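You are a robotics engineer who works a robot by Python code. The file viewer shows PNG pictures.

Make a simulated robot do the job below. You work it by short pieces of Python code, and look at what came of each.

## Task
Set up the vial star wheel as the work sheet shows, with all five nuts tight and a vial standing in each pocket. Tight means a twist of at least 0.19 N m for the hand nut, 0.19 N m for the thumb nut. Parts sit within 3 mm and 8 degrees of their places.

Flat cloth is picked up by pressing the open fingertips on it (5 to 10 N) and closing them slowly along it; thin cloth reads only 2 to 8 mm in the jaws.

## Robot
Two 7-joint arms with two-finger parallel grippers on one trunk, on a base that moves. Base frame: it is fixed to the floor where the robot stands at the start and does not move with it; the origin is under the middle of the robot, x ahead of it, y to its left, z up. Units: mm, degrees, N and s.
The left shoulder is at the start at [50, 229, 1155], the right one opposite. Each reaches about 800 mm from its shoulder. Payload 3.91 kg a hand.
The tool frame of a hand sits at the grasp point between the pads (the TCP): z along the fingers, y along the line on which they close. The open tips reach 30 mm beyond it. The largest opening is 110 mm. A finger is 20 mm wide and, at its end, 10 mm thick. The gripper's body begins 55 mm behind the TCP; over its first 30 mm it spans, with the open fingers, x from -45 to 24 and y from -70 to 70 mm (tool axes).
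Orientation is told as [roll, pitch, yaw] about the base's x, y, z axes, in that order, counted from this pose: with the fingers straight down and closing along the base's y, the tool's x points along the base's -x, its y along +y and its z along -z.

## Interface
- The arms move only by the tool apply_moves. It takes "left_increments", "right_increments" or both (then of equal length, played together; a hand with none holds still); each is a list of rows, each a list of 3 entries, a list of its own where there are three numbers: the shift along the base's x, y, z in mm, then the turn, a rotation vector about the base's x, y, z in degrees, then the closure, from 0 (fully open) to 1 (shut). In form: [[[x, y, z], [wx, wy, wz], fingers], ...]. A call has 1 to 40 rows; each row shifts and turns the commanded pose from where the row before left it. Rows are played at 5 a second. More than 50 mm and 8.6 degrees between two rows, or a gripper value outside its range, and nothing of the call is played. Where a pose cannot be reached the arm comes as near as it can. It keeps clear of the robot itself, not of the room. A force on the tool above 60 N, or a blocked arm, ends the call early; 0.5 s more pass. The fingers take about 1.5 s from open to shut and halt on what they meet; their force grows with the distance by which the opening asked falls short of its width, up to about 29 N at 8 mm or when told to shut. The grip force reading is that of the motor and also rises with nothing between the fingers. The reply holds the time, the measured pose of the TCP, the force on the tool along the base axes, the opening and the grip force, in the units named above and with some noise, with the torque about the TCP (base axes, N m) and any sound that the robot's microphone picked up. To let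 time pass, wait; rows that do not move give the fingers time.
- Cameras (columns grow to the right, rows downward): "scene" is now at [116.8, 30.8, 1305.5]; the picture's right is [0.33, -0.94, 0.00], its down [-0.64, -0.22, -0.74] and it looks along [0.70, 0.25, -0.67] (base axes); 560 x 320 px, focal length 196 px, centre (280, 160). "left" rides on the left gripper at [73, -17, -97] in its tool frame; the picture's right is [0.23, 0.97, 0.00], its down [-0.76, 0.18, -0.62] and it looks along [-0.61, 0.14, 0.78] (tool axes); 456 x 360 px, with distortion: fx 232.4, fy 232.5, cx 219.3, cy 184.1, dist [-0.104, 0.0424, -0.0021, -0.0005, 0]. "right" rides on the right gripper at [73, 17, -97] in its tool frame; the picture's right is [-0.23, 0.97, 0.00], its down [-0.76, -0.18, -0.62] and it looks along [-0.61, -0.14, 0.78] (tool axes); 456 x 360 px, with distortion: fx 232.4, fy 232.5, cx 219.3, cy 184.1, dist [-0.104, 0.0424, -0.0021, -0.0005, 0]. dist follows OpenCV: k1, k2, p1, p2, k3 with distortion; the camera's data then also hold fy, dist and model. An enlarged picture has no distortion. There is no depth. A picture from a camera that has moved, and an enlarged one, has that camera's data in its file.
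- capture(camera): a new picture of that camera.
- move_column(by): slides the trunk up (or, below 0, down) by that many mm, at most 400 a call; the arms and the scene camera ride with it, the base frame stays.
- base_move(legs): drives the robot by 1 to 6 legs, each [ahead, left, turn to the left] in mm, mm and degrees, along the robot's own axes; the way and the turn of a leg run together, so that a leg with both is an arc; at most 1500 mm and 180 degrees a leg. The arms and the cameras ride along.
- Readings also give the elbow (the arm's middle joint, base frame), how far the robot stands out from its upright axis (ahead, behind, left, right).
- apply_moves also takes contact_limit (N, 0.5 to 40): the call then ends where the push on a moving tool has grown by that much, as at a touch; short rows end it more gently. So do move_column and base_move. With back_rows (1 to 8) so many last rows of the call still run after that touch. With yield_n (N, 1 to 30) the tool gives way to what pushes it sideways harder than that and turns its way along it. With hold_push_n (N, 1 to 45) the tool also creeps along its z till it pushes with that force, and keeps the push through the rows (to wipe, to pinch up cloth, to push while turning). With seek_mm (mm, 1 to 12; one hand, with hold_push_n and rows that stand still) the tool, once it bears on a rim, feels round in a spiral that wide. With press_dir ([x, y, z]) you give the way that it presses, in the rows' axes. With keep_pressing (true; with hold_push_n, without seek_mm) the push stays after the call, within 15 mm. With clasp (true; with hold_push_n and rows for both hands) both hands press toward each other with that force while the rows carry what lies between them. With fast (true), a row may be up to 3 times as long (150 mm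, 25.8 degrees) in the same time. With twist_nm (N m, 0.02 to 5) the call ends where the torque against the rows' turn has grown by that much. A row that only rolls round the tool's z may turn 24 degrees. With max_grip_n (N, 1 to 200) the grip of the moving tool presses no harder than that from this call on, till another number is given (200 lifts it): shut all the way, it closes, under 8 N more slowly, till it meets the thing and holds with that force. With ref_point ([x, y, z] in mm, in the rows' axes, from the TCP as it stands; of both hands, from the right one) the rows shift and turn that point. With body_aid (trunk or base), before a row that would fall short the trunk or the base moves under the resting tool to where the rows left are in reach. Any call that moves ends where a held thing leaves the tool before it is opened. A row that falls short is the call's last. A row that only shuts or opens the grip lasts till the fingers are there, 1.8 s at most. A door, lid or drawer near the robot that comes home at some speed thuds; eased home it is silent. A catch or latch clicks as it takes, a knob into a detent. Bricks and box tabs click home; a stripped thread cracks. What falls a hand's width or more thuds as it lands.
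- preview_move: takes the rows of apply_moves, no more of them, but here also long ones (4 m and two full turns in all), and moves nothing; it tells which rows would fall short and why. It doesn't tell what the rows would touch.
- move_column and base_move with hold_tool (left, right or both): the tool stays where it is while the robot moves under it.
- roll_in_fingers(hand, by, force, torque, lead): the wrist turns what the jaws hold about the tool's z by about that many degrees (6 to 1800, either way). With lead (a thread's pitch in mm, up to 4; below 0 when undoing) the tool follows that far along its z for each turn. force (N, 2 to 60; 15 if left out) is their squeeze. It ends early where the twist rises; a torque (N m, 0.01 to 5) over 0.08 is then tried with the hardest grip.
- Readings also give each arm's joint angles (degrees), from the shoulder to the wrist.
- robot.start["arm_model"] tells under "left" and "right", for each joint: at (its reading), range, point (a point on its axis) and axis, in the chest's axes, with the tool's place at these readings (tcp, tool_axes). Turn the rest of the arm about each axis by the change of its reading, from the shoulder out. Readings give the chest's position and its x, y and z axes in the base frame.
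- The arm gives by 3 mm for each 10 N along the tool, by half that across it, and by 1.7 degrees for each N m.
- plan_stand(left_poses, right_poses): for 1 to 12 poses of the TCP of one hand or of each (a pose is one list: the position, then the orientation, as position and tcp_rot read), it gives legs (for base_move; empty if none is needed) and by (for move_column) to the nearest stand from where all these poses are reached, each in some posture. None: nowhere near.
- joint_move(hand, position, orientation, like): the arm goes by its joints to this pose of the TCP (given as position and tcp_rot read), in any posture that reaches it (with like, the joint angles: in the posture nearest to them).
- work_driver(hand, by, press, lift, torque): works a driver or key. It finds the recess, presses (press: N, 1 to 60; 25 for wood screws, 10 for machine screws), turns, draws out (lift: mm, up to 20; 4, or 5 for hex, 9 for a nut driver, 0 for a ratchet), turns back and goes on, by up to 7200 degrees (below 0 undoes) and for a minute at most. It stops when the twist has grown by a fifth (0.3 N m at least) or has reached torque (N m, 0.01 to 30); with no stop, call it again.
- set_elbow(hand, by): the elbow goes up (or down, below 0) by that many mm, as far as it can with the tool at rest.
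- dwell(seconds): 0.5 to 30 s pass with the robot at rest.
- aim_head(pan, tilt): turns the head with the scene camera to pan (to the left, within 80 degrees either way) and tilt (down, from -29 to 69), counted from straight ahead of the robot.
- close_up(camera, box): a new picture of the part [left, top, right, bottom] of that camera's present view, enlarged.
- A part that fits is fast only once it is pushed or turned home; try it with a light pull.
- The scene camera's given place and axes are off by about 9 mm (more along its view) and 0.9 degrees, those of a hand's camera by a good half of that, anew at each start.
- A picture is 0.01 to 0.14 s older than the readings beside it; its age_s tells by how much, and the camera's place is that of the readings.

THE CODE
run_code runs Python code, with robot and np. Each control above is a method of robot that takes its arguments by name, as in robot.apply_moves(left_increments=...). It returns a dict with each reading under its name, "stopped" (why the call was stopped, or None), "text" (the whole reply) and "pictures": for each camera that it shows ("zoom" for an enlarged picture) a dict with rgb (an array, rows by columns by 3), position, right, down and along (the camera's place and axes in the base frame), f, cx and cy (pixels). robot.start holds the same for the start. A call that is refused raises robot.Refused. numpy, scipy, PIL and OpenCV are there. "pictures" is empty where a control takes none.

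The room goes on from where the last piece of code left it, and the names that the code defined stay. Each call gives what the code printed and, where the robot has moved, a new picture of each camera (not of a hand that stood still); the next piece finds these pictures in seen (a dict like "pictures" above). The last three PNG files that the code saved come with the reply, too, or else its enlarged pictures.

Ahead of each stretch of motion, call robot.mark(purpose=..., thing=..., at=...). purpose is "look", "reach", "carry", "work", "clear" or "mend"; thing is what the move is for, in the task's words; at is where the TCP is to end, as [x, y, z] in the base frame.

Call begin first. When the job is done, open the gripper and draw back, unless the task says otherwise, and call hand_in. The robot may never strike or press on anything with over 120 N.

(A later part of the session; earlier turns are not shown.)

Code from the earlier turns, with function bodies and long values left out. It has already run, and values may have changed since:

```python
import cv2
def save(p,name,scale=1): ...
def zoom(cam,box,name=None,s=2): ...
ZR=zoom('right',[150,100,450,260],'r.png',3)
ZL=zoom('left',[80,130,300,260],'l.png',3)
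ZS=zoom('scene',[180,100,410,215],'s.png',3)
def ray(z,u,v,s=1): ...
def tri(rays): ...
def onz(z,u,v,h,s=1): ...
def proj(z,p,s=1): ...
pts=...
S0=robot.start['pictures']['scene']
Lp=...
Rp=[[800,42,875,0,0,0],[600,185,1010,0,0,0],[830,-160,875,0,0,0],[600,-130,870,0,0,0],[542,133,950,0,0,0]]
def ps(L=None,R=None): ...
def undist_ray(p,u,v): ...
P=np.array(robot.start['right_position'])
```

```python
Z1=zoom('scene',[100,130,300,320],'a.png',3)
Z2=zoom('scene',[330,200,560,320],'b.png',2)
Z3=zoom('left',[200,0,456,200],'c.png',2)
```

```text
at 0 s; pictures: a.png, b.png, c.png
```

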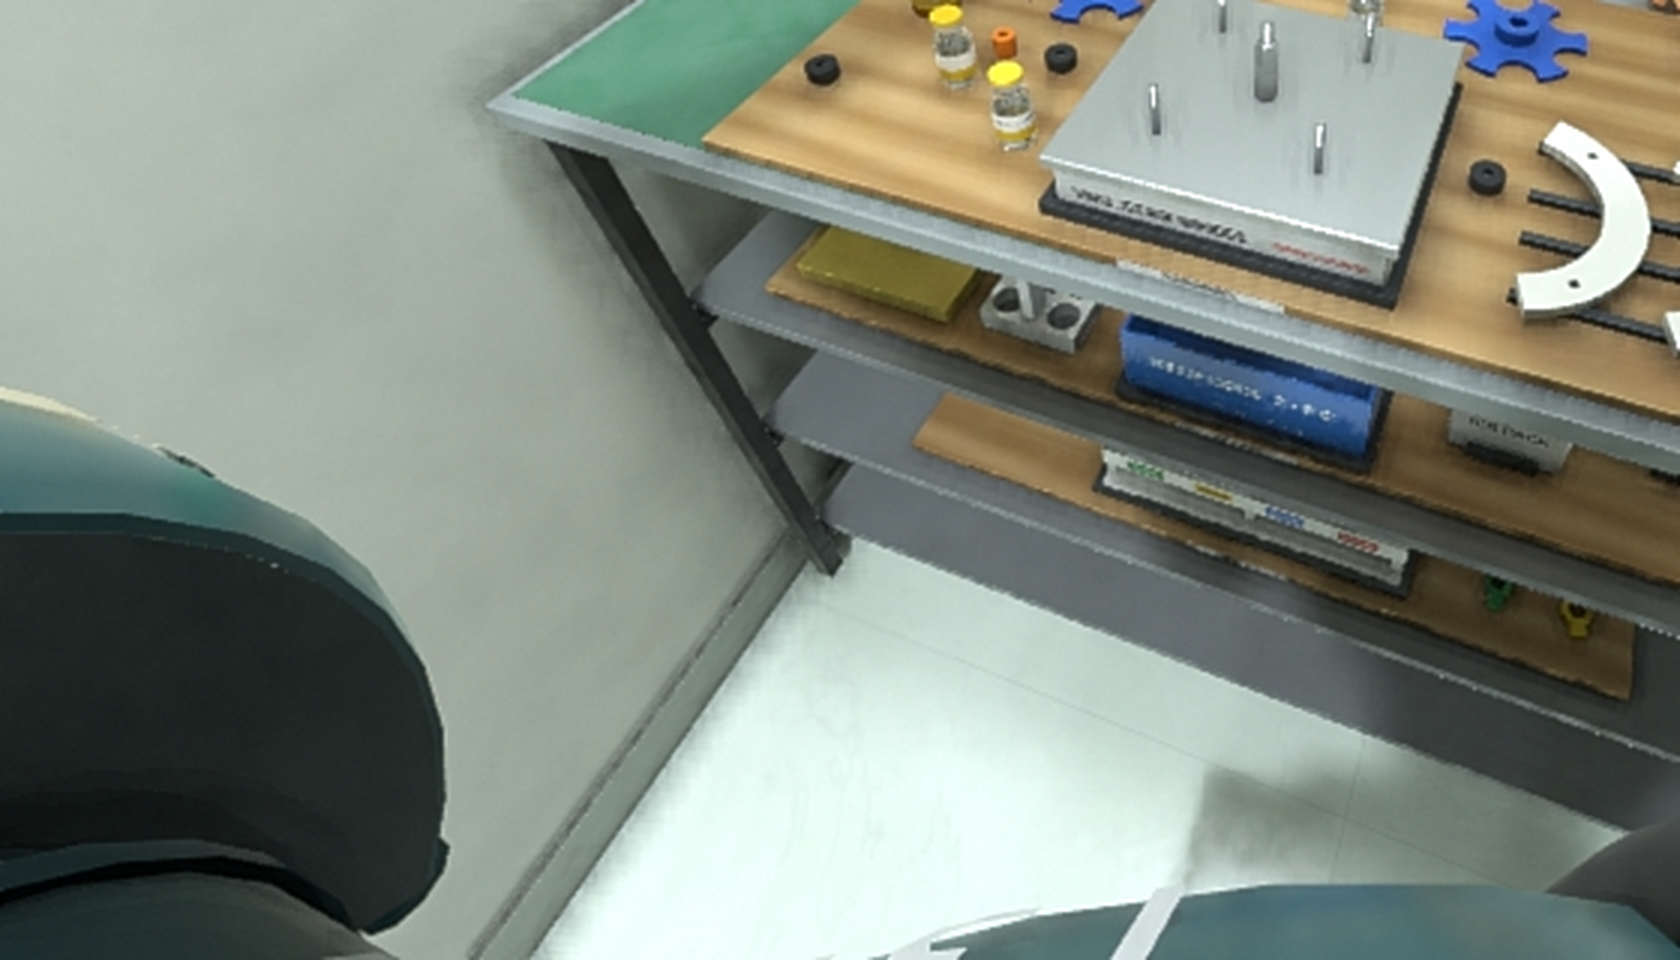

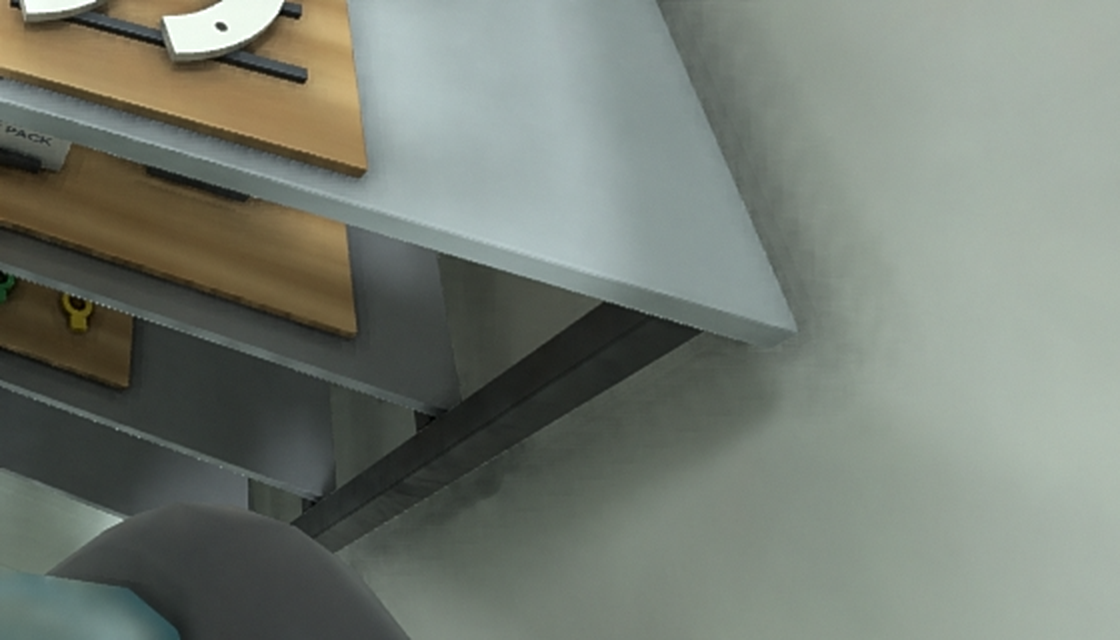

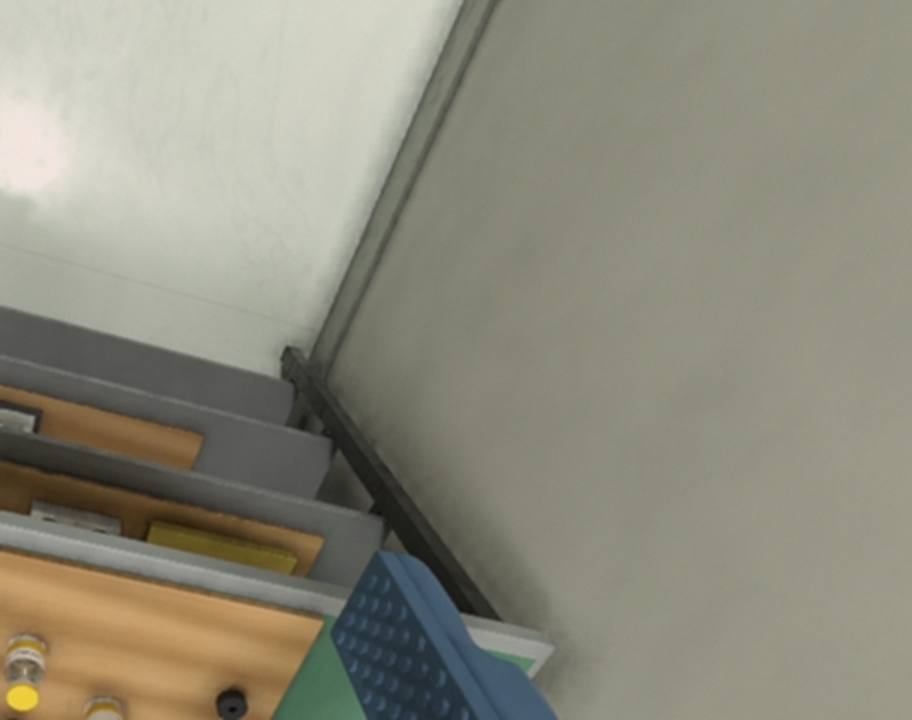

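```python
for uv in [(806,560),(540,950)]: print('wall floor S',onz(Z1,*uv,0,3))
for uv in [(310,355),(463,3)]: print('wall floor L',onz(Z3,*uv,0,2))
print('leg',onz(Z1,832,575,0,3),onz(Z3,288,347,0,2),tri([ray(Z1,832,575,3),ray(Z3,288,347,2)]))
print('corner',tri([ray(Z1,488,105,3),ray(Z3,554,648,2)]))
print('shelf1',tri([ray(Z1,768,287,3),ray(Z3,324,537,2)]))
print('board',tri([ray(Z1,704,141,3),ray(Z3,324,619,2)]))
print('corner R',onz(Z2,797,329,830,2))
print('right wall',onz(Z2,340,555,0,2))
```

```text
wall floor S [498.6 791.3   0. ]
wall floor S [ 61.5 787.    0. ]
wall floor L [504.  784.3   0. ]
wall floor L [ 46.4 791.1   0. ]
leg [493.1 745.6   0. ] [500.3 743.9   0. ] (array([496.3, 744.1,   1.5]), [3.7, 3.7])
corner (array([469.8, 756.8, 830.5]), [1.8, 1.8])
shelf1 (array([550.5, 675.7, 557.5]), [0.3, 0.3])
board (array([482.5, 565.9, 837.9]), [0.3, 0.3])
corner R [ 458.9 -379.5  830. ]
right wall [ 586.4 -503.     0. ]
at 0 s; pictures: none, as the robot has not moved
```

```python
VIEWS={'S0':ZS,'R0':ZR,'L0':ZL}
robot.mark(purpose='reach',thing='vial star wheel fixture',at=[425,500,1210])
r=robot.base_move(legs=[[192,152,5]]); print(r['text'])
robot.mark(purpose='look',thing='vial star wheel fixture and parts',at=[425,500,1210])
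r=robot.aim_head(pan=-3,tilt=50); print(r['text'])
last=r
```

```text
clock: 2.1
left_position: [421.5, 507.7, 1210.0]
left_tcp_rot: [0.0, -0.1, 5.3]
left_force: [-0.2, -0.1, 0.4]
left_ft_torque: [0.01, 0.0, 0.02]
left_width: 109.9
left_finger_force: 0.1
left_joint angles: [10.3, 118.9, 27.3, 120.1, -44.8, 103.9, -139.4]
left_elbow: [179.8, 663.7, 1313.2]
right_position: [532.2, 227.4, 1203.4]
right_tcp_rot: [0.1, 0.0, 5.3]
right_force: [0.0, -0.2, -0.5]
right_ft_torque: [0.04, -0.03, -0.03]
right_width: 110.2
right_finger_force: 0.2
right_joint angles: [108.2, 5.5, -65.7, 89.2, -70.3, 115.0, -87.9]
right_elbow: [546.7, -42.2, 1259.3]
trunk travel left (down, up): [-375.0, 128.0]
robot x, y, heading: [185.6, 165.7, 5.4]
stands out: [409.0, 295.0, 569.0, 303.0]
chest position: [184.3, 166.5, 1155.4]
chest axes: [[0.9958, 0.0916, 0.0006], [-0.0916, 0.9958, 0.0008], [-0.0005, -0.0008, 1.0]]
head pan, tilt: [19.4, 42.4]
clock: 3.4
left_position: [422.5, 509.0, 1209.8]
left_tcp_rot: [0.0, -0.1, 5.3]
left_force: [0.4, 0.4, 0.8]
left_ft_torque: [-0.02, 0.02, 0.02]
left_width: 109.9
left_finger_force: 0.0
left_joint angles: [10.3, 118.9, 27.3, 120.1, -44.8, 103.9, -139.4]
left_elbow: [181.6, 666.2, 1314.4]
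right_position: [532.5, 228.3, 1203.0]
right_tcp_rot: [0.0, 0.0, 5.3]
right_force: [-0.5, 0.2, 0.8]
right_ft_torque: [-0.01, 0.0, 0.01]
right_width: 110.2
right_finger_force: 0.0
right_joint angles: [108.2, 5.5, -65.7, 89.2, -70.3, 115.0, -87.9]
right_elbow: [548.4, -40.4, 1258.2]
trunk travel left (down, up): [-375.0, 128.0]
robot x, y, heading: [186.1, 166.1, 5.4]
stands out: [410.0, 295.0, 570.0, 302.0]
chest position: [187.6, 166.9, 1155.7]
chest axes: [[0.9958, 0.0917, 0.0], [-0.0917, 0.9958, 0.0], [0.0, 0.0, 1.0]]
head pan, tilt: [-3.0, 49.9]
at 3 s; pictures: scene, right, left
```

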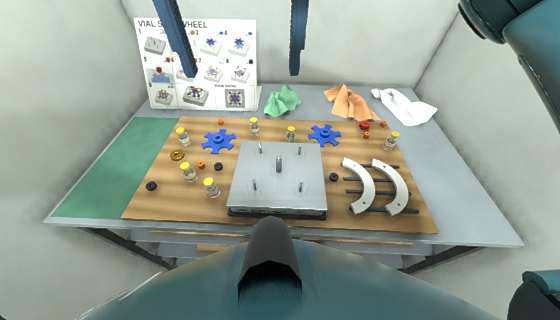

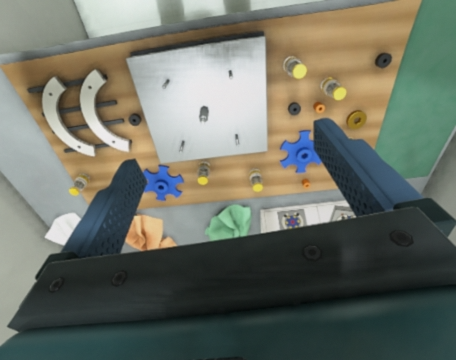

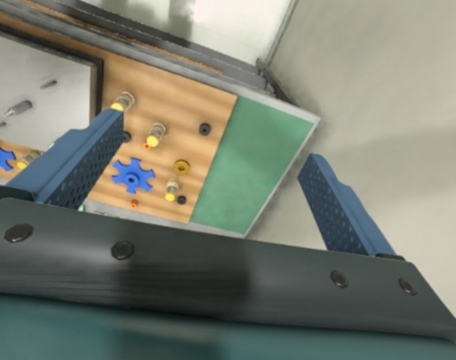

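```python
def keep(name,cam,box,fn=None,s=3):
    z=dict(zoom(cam,box,fn,s)); z['cam']=cam; VIEWS[name]=z; return z
VIEWS['S0']=dict(ZS,cam='scene');VIEWS['R0']=dict(ZR,cam='right');VIEWS['L0']=dict(ZL,cam='left')
keep('S1a','scene',[140,110,280,205],'a.png')
keep('S1b','scene',[215,125,345,220],'b.png')
keep('S1c','scene',[300,112,430,222],'c.png')
for k in ('S1a','S1b','S1c'): print({a:b for a,b in VIEWS[k].items() if a!='rgb'})
```

```text
{'position': array([ 300.4,  172.7, 1293.8]), 'right': array([ 0., -1.,  0.]), 'down': array([-0.8, -0. , -0.6]), 'along': array([ 0.6,  0. , -0.8]), 'f': 658.9, 'cx': 515.8, 'cy': 168.4, 'age_s': 0.048, 'cam': 'scene'}
{'position': array([ 300.4,  172.7, 1293.8]), 'right': array([ 0., -1.,  0.]), 'down': array([-0.8, -0. , -0.6]), 'along': array([ 0.6,  0. , -0.8]), 'f': 658.9, 'cx': 280.0, 'cy': 117.9, 'age_s': 0.048, 'cam': 'scene'}
{'position': array([ 300.4,  172.7, 1293.8]), 'right': array([ 0., -1.,  0.]), 'down': array([-0.8, -0. , -0.6]), 'along': array([ 0.6,  0. , -0.8]), 'f': 569.1, 'cx': 32.7, 'cy': 139.6, 'age_s': 0.048, 'cam': 'scene'}
at 3 s; pictures: a.png, b.png, c.png
```

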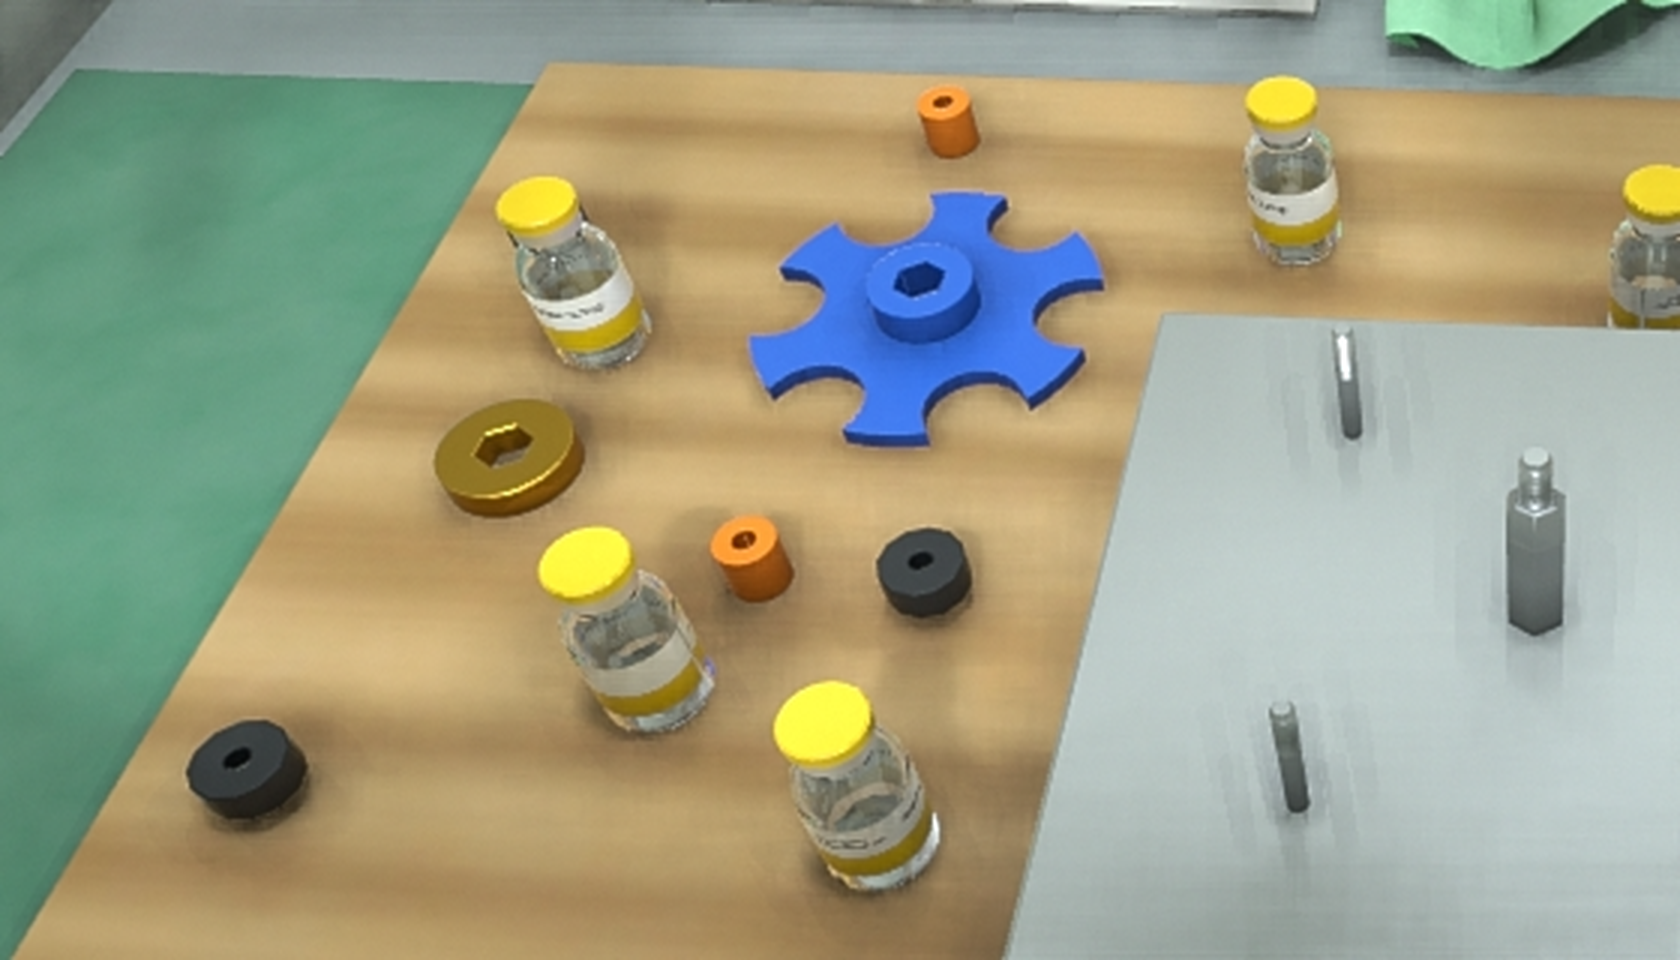

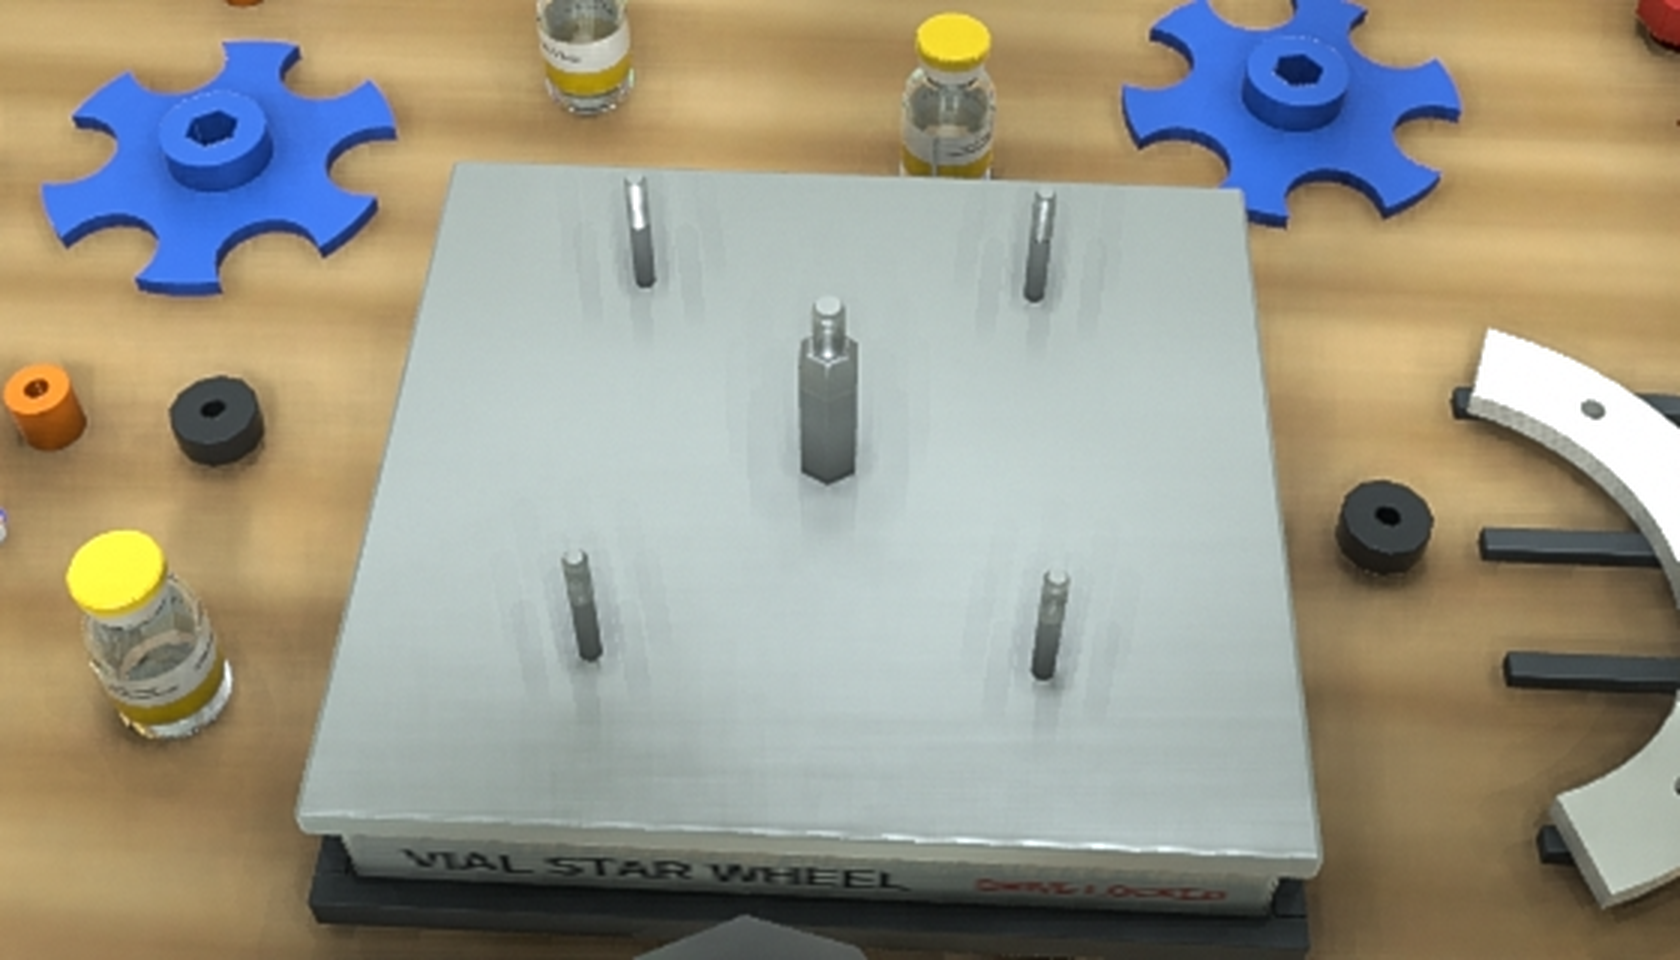

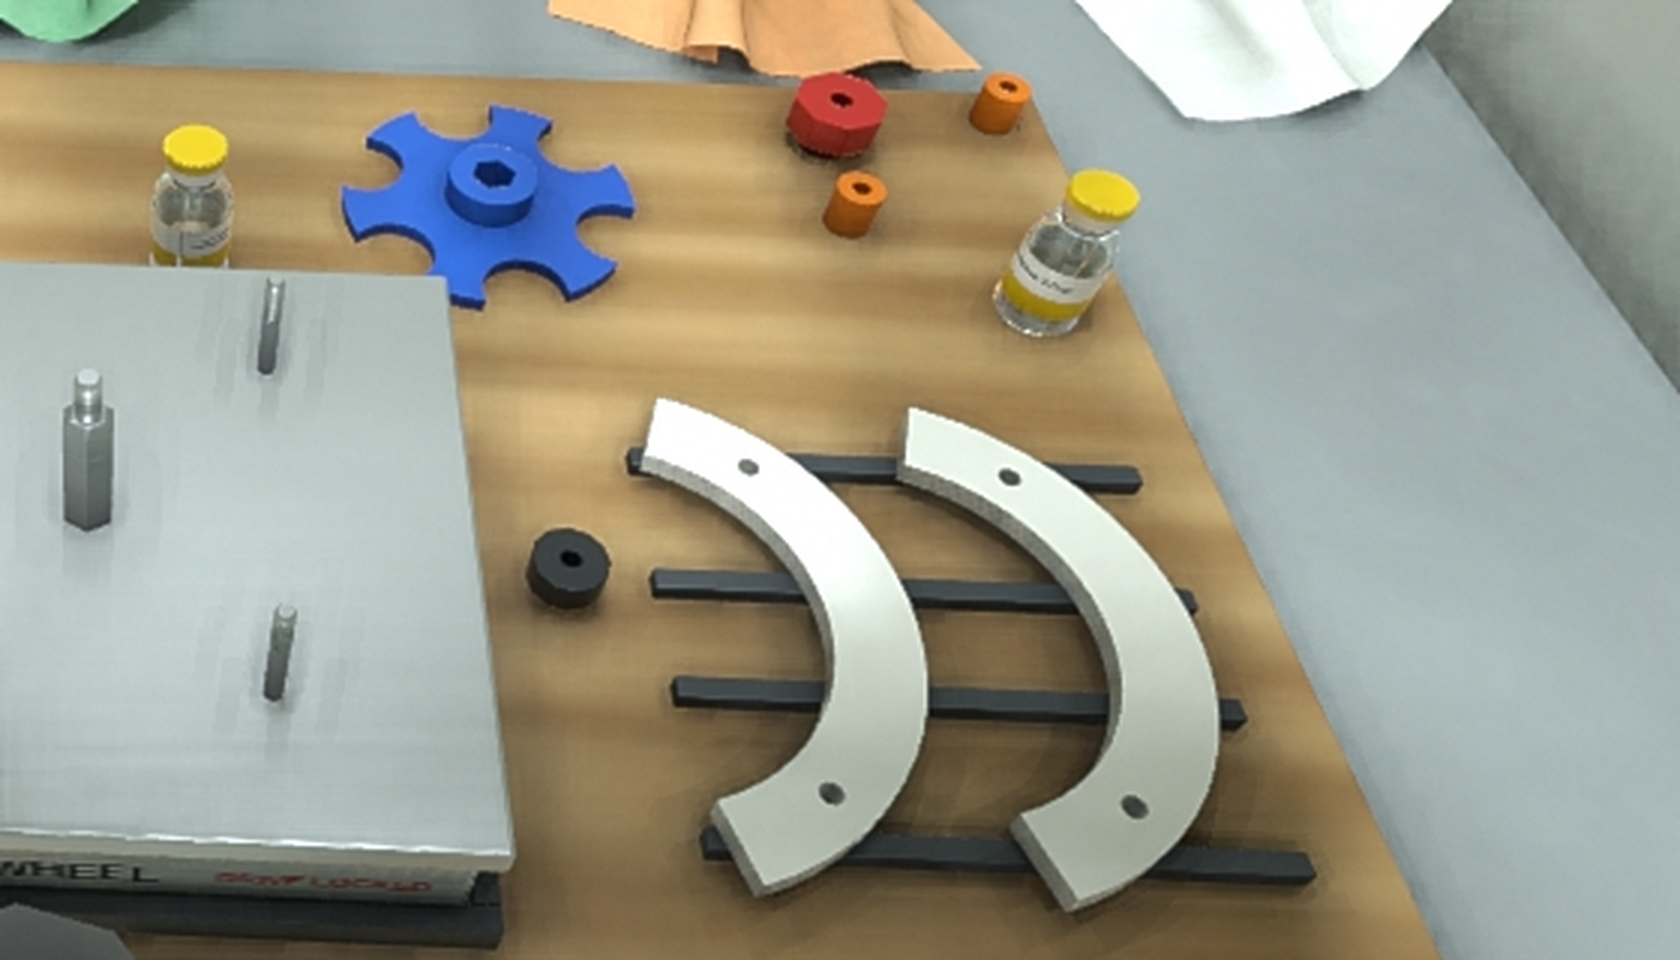

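```python
keep('R1a','right',[30,50,220,205],'a.png')
keep('R1b','right',[215,40,400,200],'b.png')
keep('L1a','left',[100,80,230,215],'c.png')
for k in ('R1a','R1b','L1a'): print({a:b for a,b in VIEWS[k].items() if a!='rgb'})
```

```text
{'position': array([ 459.2,  238.4, 1298.8]), 'right': array([0.1, 1. , 0. ]), 'down': array([ 0.8, -0.1,  0.6]), 'along': array([ 0.6, -0.1, -0.8]), 'f': 508.4, 'cx': 447.1, 'cy': 310.5, 'age_s': 0.026, 'cam': 'right'}
{'position': array([ 459.2,  238.4, 1298.8]), 'right': array([0.1, 1. , 0. ]), 'down': array([ 0.8, -0.1,  0.6]), 'along': array([ 0.6, -0.1, -0.8]), 'f': 491.7, 'cx': 28.7, 'cy': 323.3, 'age_s': 0.026, 'cam': 'right'}
{'position': array([ 352.5,  485.4, 1304.9]), 'right': array([-0.3,  0.9,  0. ]), 'down': array([0.7, 0.2, 0.6]), 'along': array([ 0.6,  0.2, -0.8]), 'f': 597.4, 'cx': 373.3, 'cy': 277.5, 'age_s': 0.047, 'cam': 'left'}
at 3 s; pictures: a.png, b.png, c.png
```

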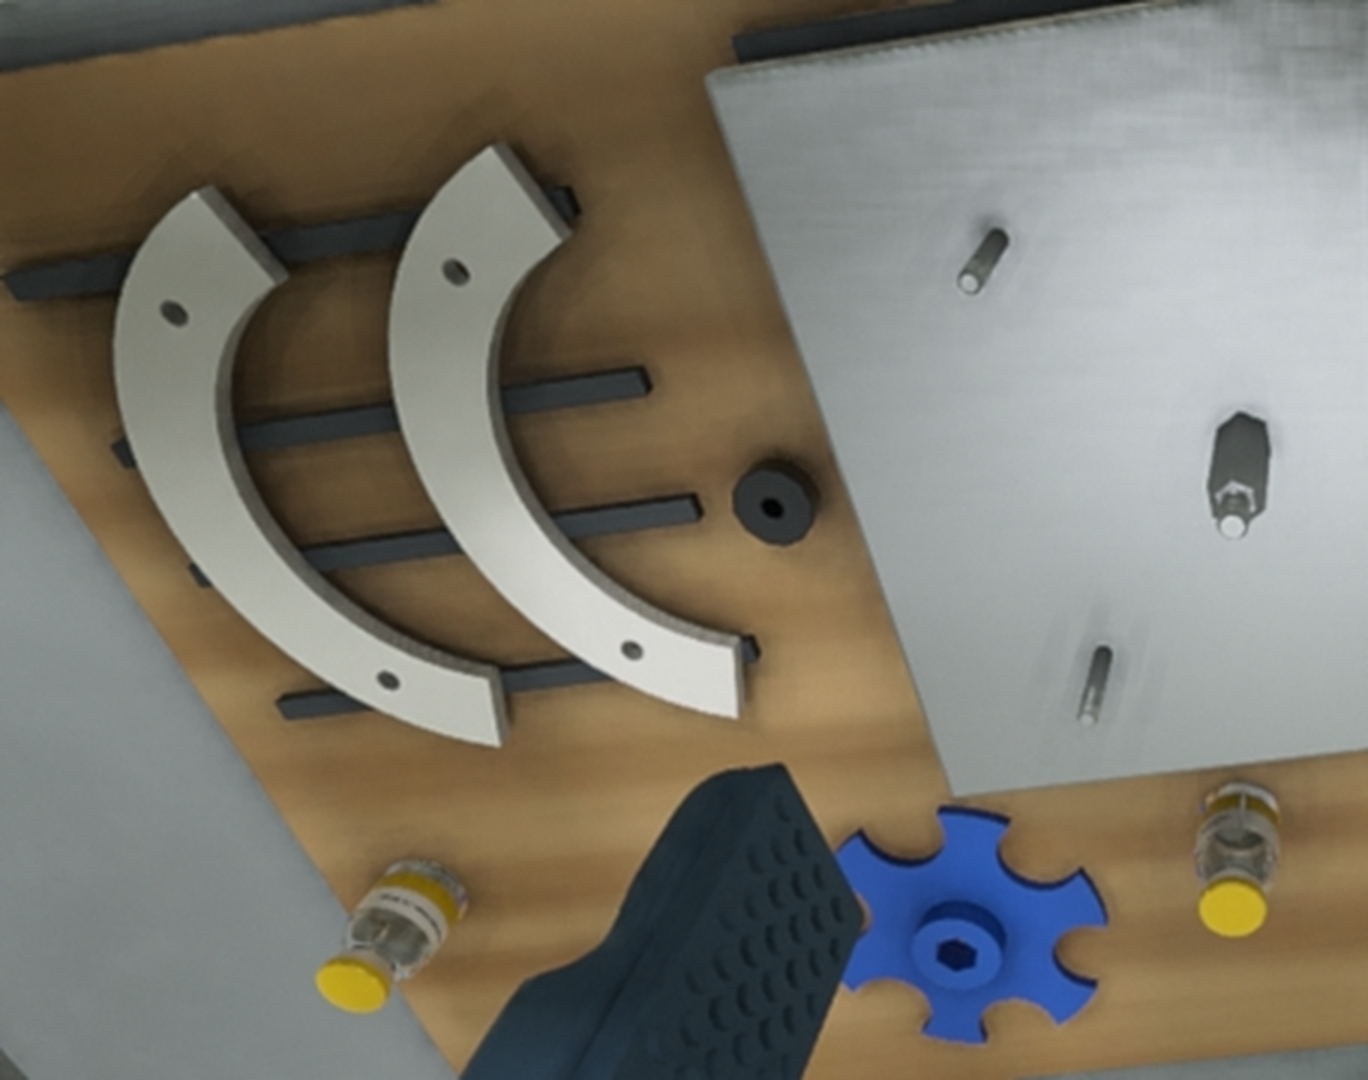

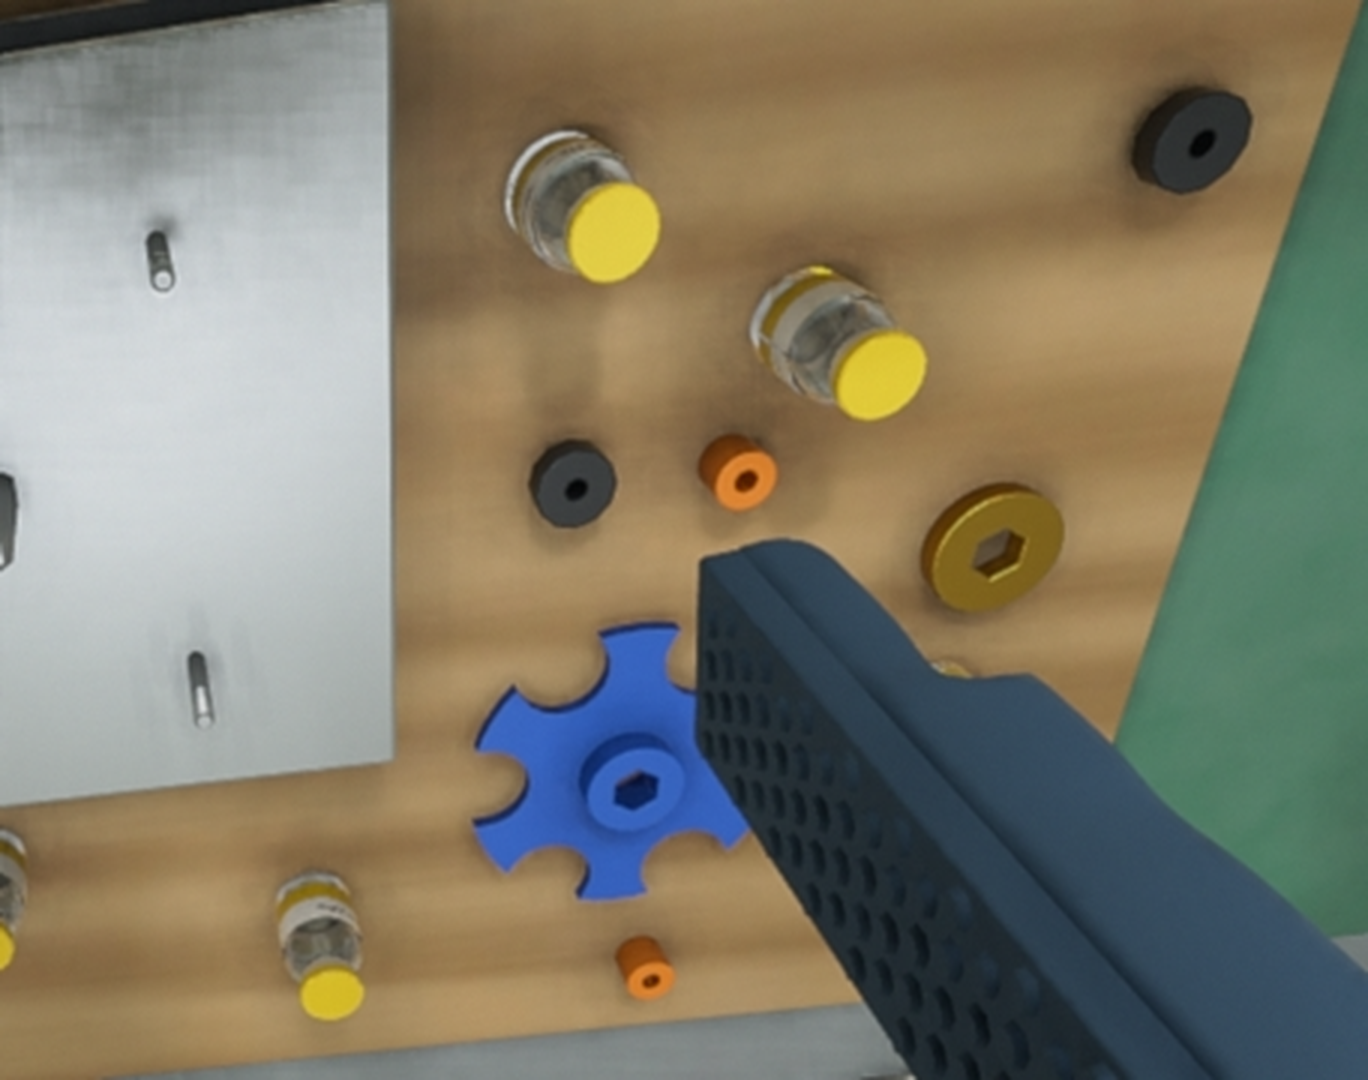

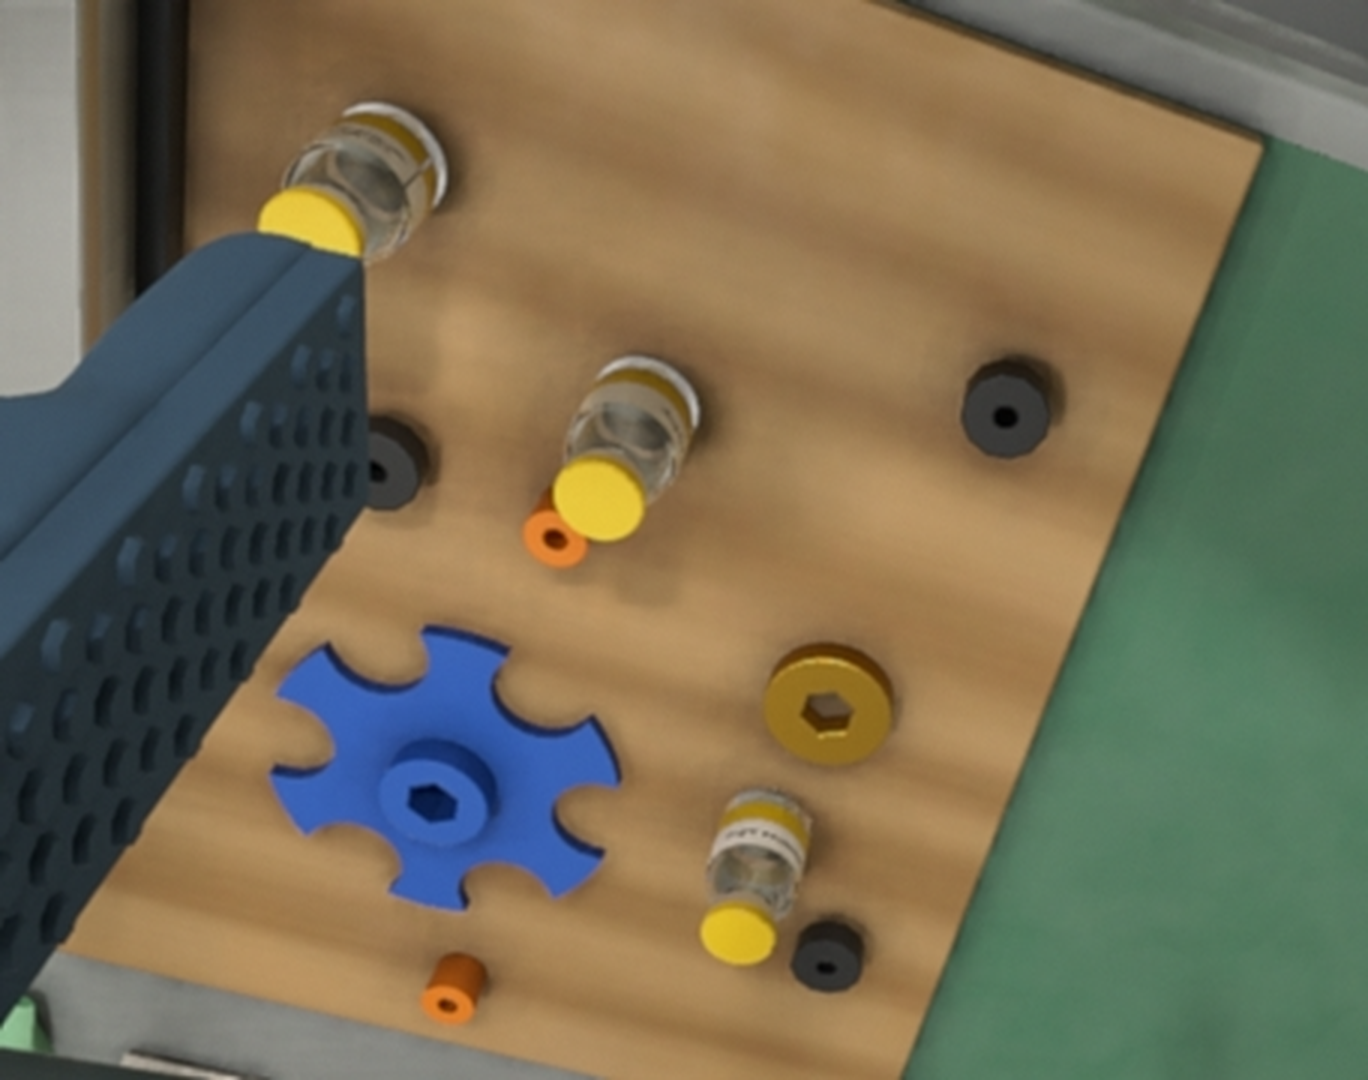

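```python
np.set_printoptions(precision=4,suppress=True,linewidth=170)
for c in ('scene','left','right'):
    for i in range(3):
        r=robot.capture(camera=c); p=r['pictures'][c]; print(c,p['position'],p['right'],p['along'])
print(r.keys(), r['text'])
for k in ('S1a','R1a','L1a'): p=VIEWS[k]; print(k,p['position'],p['right'],p['along'])
```

```text
scene [ 300.4  172.7 1293.8] [ 0.0391 -0.9992  0.    ] [ 0.6436  0.0252 -0.765 ]
scene [ 300.4  172.7 1293.8] [ 0.0391 -0.9992  0.    ] [ 0.6436  0.0252 -0.765 ]
scene [ 300.4  172.7 1293.8] [ 0.0391 -0.9992  0.    ] [ 0.6436  0.0252 -0.765 ]
left [ 352.5  485.4 1304.9] [-0.3158  0.9488  0.002 ] [ 0.5912  0.1984 -0.7817]
left [ 352.5  485.4 1304.9] [-0.3158  0.9488  0.002 ] [ 0.5912  0.1984 -0.7817]
left [ 352.5  485.4 1304.9] [-0.3158  0.9488  0.002 ] [ 0.5912  0.1984 -0.7817]
right [ 459.2  238.4 1298.8] [0.14   0.9902 0.0001] [ 0.6172 -0.0872 -0.782 ]
right [ 459.2  238.4 1298.8] [0.14   0.9902 0.0001] [ 0.6172 -0.0872 -0.782 ]
right [ 459.2  238.4 1298.8] [0.14   0.9902 0.0001] [ 0.6172 -0.0872 -0.782 ]
dict_keys(['stopped', 'text', 'taken', 'pictures']) taken
S1a [ 300.4  172.7 1293.8] [ 0.0391 -0.9992  0.    ] [ 0.6436  0.0252 -0.765 ]
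R1a [ 459.2  238.4 1298.8] [0.14   0.9902 0.0001] [ 0.6172 -0.0872 -0.782 ]
L1a [ 352.5  485.4 1304.9] [-0.3158  0.9488  0.002 ] [ 0.5912  0.1984 -0.7817]
at 3 s; pictures: none, as the robot has not moved
```

```python
for i in range(2):
    r=robot.dwell(seconds=0.5); print(r['left_position'],r['left_tcp_rot'],r['right_position'],r['right_tcp_rot'],r['chest position'],r['robot x, y, heading'])
    for c in ('scene','left','right'):
        p=robot.capture(camera=c)['pictures'][c]; print(c,p['position'],p['right'],p['along'])
for c in seen: print('seen',c,seen[c]['position'],seen[c]['right'],seen[c]['along'])
```

```text
[422.5, 509.0, 1209.8] [0.0, -0.1, 5.3] [532.5, 228.3, 1203.0] [0.0, 0.0, 5.3] [187.6, 166.9, 1155.7] [186.1, 166.1, 5.4]
scene [ 300.4  172.7 1293.8] [ 0.039  -0.9992  0.    ] [ 0.6436  0.0251 -0.765 ]
left [ 352.5  485.4 1304.8] [-0.3158  0.9488  0.0019] [ 0.5912  0.1984 -0.7818]
right [ 459.1  238.4 1298.8] [0.1399 0.9902 0.0001] [ 0.6172 -0.0872 -0.782 ]
[422.5, 509.0, 1209.8] [0.0, -0.1, 5.3] [532.5, 228.3, 1203.0] [0.0, 0.0, 5.3] [187.6, 166.9, 1155.7] [186.1, 166.1, 5.4]
scene [ 300.4  172.7 1293.8] [ 0.039  -0.9992  0.    ] [ 0.6436  0.0251 -0.765 ]
left [ 352.5  485.4 1304.9] [-0.3158  0.9488  0.0019] [ 0.5912  0.1983 -0.7817]
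right [ 459.1  238.4 1298.8] [ 0.1399  0.9902 -0.    ] [ 0.6172 -0.0872 -0.782 ]
seen scene [ 300.4  172.7 1293.8] [ 0.0391 -0.9992  0.    ] [ 0.6436  0.0252 -0.765 ]
seen right [ 459.2  238.4 1298.8] [0.14   0.9902 0.0001] [ 0.6172 -0.0872 -0.782 ]
seen left [ 352.5  485.4 1304.9] [-0.3158  0.9488  0.002 ] [ 0.5912  0.1984 -0.7817]
at 4 s; pictures: scene
```

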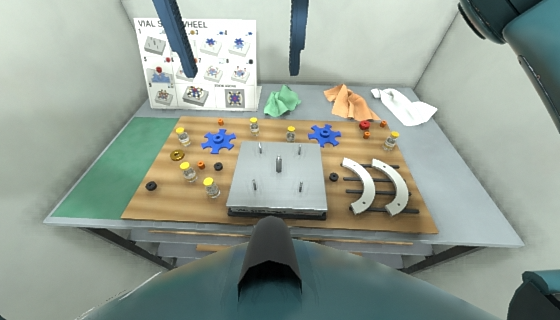

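```python
from scipy.spatial.transform import Rotation as Rot
from scipy.optimize import least_squares
np.set_printoptions(precision=2,suppress=True,linewidth=170)
OBS=[]  # (view, point, u, v, sigma) in zoom px
def add(view,d,s=3,sig=0.6):
    for k,uv in d.items(): OBS.append((view,k,uv[0]/s,uv[1]/s,sig))
for k,v in pts.items():
    if k=='boardFL' or k.endswith('_bot'): continue
    for c,uv in v.items(): add(c+'0',{k:uv},sig=0.7)
add('S0',dict(wheelL=(511,234),sp2=(554,159),vial4=(720,169),hnut=(1401,308),sp4=(1538,326),plateBL=(622,255)),sig=0.7)
add('S1a',dict(vial3=(537,202),vial4=(1281,97),vial2=(586,561),vial1=(823,719),ring=(503,444),sp1=(743,540),sp2=(943,102),tn1=(237,757),tn2=(920,560),wheelL=(919,279),shaft_top=(1535,457),studFL_top=(1282,709),studBL_top=(1342,331),plateBL=(1162,314)))
add('S1b',dict(shaft_top=(828,305),studFL_top=(574,557),studFR_top=(1056,578),studBL_top=(635,180),studBR_top=(1045,194),wheelL=(212,127),wheelR=(1298,69),vial5=(954,36),vial1=(116,568),tn2=(213,408),tn3=(1387,515),g1b=(1593,409),plateBL=(455,163),plateBR=(1243,189),plateFL=(297,815),plateFR=(1322,857),sp1=(36,388)))
add('S1c',dict(vial5=(196,144),vial6=(1103,191),hnut=(841,99),sp3=(862,188),sp4=(1009,87),wheelR=(493,173),tn3=(570,558),g1a=(831,793),g1b=(748,466),g2a=(1134,807),g2b=(1009,476),studFR_top=(286,612),shaft_top=(88,377)))
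add('R1a',dict(g1a=(455,272),g1b=(631,650),g2a=(174,313),g2b=(388,680),tn3=(772,508),studFR_top=(968,284),studBR_top=(1088,718),shaft_top=(1232,526),wheelR=(956,955),vial5=(1232,909),vial6=(353,985),plateFR=(707,80),plateBR=(953,795)))
add('R1b',dict(studFL_top=(163,281),studBL_top=(204,720),vial1=(615,233),vial2=(881,376),tn1=(1202,143),tn2=(576,488),sp1=(746,481),ring=(998,555),wheelL=(636,791),vial4=(331,994),sp2=(651,981),plateBL=(393,760)))
add('L1a',dict(vial2=(598,499),tn1=(1005,417),sp1=(554,539),ring=(826,714),wheelL=(432,803),vial3=(738,935),tn4=(826,967),sp2=(447,1004)))
def stopkey(z): return (z['cam'],)+tuple(np.round(z['position']/2.0).astype(int))
def axes(z):
    R=np.array([z['right'],z['down'],z['along']],float).T
    u,_,vt=np.linalg.svd(R); return u@vt
GROUP={'vial':['vial%d'%i for i in range(1,7)],'sp':['sp%d'%i for i in range(1,5)],'tn':['tn%d'%i for i in range(1,5)],'wh':['wheelL','wheelR'],'g':['g1a','g1b','g2a','g2b'],'st':['studFL_top','studFR_top','studBL_top','studBR_top'],'pl':['plateFL','plateFR','plateBL','plateBR']}
MOUNT={c:np.zeros(6) for c in ('scene','left','right')}
PT={}; STOP={}; EXTRA=[]
def corr(z,m=None,s=None):
    m=MOUNT[z['cam']] if m is None else m
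    R=axes(z); o=np.array(z['position'],float)
    d=m+(s if s is not None else 0)
    return o+R@d[:3], R@Rot.from_rotvec(np.radians(d[3:])).as_matrix()
def BA(verbose=True):
    names=sorted({o[1] for o in OBS}); cams=['scene','left','right']
    sk={}
    for v in sorted({o[0] for o in OBS}):
        z=VIEWS[v]; key=None
        for k2,(c,p) in enumerate(sk.get('_l',[])):
            if c==z['cam'] and np.linalg.norm(p-z['position'])<0.35: key=k2
        if key is None: sk.setdefault('_l',[]).append((z['cam'],np.array(z['position']))); key=len(sk['_l'])-1
        sk[v]=key
    ns=len(sk['_l'])
    x0=[MOUNT[c] for c in cams]+[np.zeros(6*ns)]
    for n in names:
        if n not in PT:
            rs=[ray(VIEWS[o[0]],o[2],o[3]) for o in OBS if o[1]==n]
            PT[n]=tri(rs)[0] if len(rs)>1 else rs[0][0]+rs[0][1]*(860-rs[0][0][2])/rs[0][1][2]
        x0.append(PT[n])
    x0=np.concatenate(x0); idx={n:i for i,n in enumerate(names)}
    byv={}
    for o in OBS: byv.setdefault(o[0],[]).append(o)
    pre={v:(np.array([idx[o[1]] for o in l]),np.array([o[2:4] for o in l]),np.array([o[4] for o in l]),axes(VIEWS[v])) for v,l in byv.items()}
    def res(x,split=False):
        M=x[:18].reshape(3,6); S=x[18:18+6*ns].reshape(ns,6); P=x[18+6*ns:].reshape(-1,3); out=[]; per={}
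        for v,(ii,uv,sg,R0) in pre.items():
            z=VIEWS[v]; d=M[cams.index(z['cam'])]+S[sk[v]]
            o=z['position']+R0@d[:3]; R=R0@Rot.from_rotvec(np.radians(d[3:])).as_matrix()
            q=(P[ii]-o)@R; e=np.c_[z['cx']+z['f']*q[:,0]/q[:,2],z['cy']+z['f']*q[:,1]/q[:,2]]-uv
            per[v]=e; out.append((e/sg[:,None]).ravel())
        if split: return per
        out.append(M[0]/[5,5,8,.55,.55,.55]); out.append((M[1:]/[3,3,4,.35,.35,.35]).ravel())
        out.append((S/[.7,.7,.7,.07,.07,.07]).ravel())
        for g in GROUP.values():
            g=[idx[n] for n in g if n in idx]
            if len(g)>1: out.append((P[g,2]-P[g,2].mean())/0.1)
        for f in EXTRA: out.append(np.atleast_1d(f(lambda n:P[idx[n]],dict(zip(cams,M)))))
        return np.concatenate(out)
    s=least_squares(res,x0,loss='soft_l1',f_scale=2.0,x_scale='jac')
    x=s.x; C=np.linalg.inv(s.jac.T@s.jac); sd=np.sqrt(np.diag(C))
    for i,c in enumerate(cams): MOUNT[c]=x[6*i:6*i+6]
    for v in pre: STOP[v]=x[18+6*sk[v]:24+6*sk[v]]
    for n in names: PT[n]=x[18+6*ns+3*idx[n]:][:3]
    if verbose:
        print('cost',s.cost,len(s.fun)-len(x))
        for i,c in enumerate(cams): print(c,MOUNT[c],sd[6*i:6*i+6])
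        per=res(x,True)
        for v in per:
            w=np.argmax(np.linalg.norm(per[v],axis=1)); print(v,'rms %.2f'%np.sqrt((per[v]**2).mean()),byv[v][w][1],per[v][w],STOP[v])
        if verbose>1:
            for n in names: print(n,PT[n],sd[18+6*ns+3*idx[n]:][:3])
BA(2)
```

```text
cost 33.38214265570096 205
scene [-3.62  2.87  2.89  0.04  0.2  -0.12] [2.17 2.26 2.86 0.14 0.14 0.14]
left [ 1.44  1.59  4.75  0.13  0.15 -0.42] [2.24 2.31 2.94 0.22 0.19 0.18]
right [-1.87  1.28 -3.55  0.41  0.09  0.17] [2.07 2.17 2.84 0.18 0.13 0.15]
S0 rms 0.35 shaft_top [ 0.   -1.23] [-0.16 -0.05 -0.3   0.   -0.   -0.03]
R0 rms 0.43 tn2 [-1.    1.23] [-0.13  0.41  0.17 -0.02 -0.02  0.07]
L0 rms 0.56 plateFL [-0.48  2.13] [ 0.31 -0.26  0.29  0.04  0.03  0.  ]
S1a rms 0.19 ring [ 0.37 -0.11] [ 0.09  0.11  0.32 -0.    0.01  0.02]
S1b rms 0.23 plateFR [-0.71  0.25] [ 0.09  0.11  0.32 -0.    0.01  0.02]
S1c rms 0.16 sp4 [-0.29  0.07] [ 0.09  0.11  0.32 -0.    0.01  0.02]
R1a rms 0.20 vial6 [-0.36  0.26] [ 0.03 -0.34 -0.28  0.03  0.02 -0.06]
R1b rms 0.20 vial1 [-0.6   0.17] [ 0.03 -0.34 -0.28  0.03  0.02 -0.06]
L1a rms 0.14 sp2 [-0.22  0.25] [-0.23  0.35 -0.16 -0.04 -0.03 -0.02]
g1a [540.33 -25.71 849.11] [2.58 2.17 3.05]
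g1b [659.47 -26.67 849.11] [2.83 2.26 3.05]
g2a [ 539.43 -110.72  849.11] [2.66 2.28 3.05]
g2b [ 658.73 -111.71  849.11] [2.91 2.38 3.05]
hnut [839.79 -97.24 858.4 ] [5.25 3.03 4.38]
plateBL [711.66 303.18 882.39] [2.82 2.3  3.02]
plateBR [709.73  73.81 882.39] [2.85 2.26 3.02]
plateFL [502.42 304.4  882.38] [2.43 2.15 3.02]
plateFR [501.22  75.79 882.39] [2.42 2.09 3.02]
ring [685.8  503.72 844.98] [2.91 2.61 3.27]
shaft_top [606.93 189.32 942.33] [2.52 2.11 3.09]
sp1 [646.24 416.62 852.45] [2.71 2.4  3.15]
sp2 [843.35 406.13 852.44] [3.32 2.63 3.16]
sp3 [794.67 -96.12 852.45] [3.4  2.57 3.16]
sp4 [ 857.33 -169.9   852.45] [3.79 2.85 3.16]
studBL_top [666.51 242.62 922.55] [2.62 2.19 3.  ]
studBR_top [665.7  135.36 922.55] [2.64 2.18 3.  ]
studFL_top [547.35 243.57 922.55] [2.39 2.09 3.  ]
studFR_top [546.43 136.08 922.56] [2.4  2.08 2.99]
tn1 [569.45 527.06 851.43] [2.64 2.53 3.11]
tn2 [641.64 365.24 851.43] [2.69 2.3  3.11]
tn3 [618.21  38.   851.42] [2.67 2.21 3.11]
tn4 [784.13 527.09 851.43] [3.32 2.81 3.11]
vial1 [559.24 358.36 893.62] [2.47 2.2  3.04]
vial2 [604.82 432.08 893.62] [2.57 2.33 3.04]
vial3 [739.87 494.93 893.62] [2.96 2.59 3.04]
vial4 [798.55 278.12 893.63] [3.03 2.38 3.04]
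vial5 [760.54 157.85 893.63] [2.9  2.28 3.04]
vial6 [ 749.64 -152.8   893.62] [3.16 2.64 3.04]
wheelL [754.82 392.84 852.19] [3.02 2.49 3.21]
wheelR [797.43  42.49 852.19] [3.19 2.39 3.21]
at 4 s; pictures: none, as the robot has not moved
```

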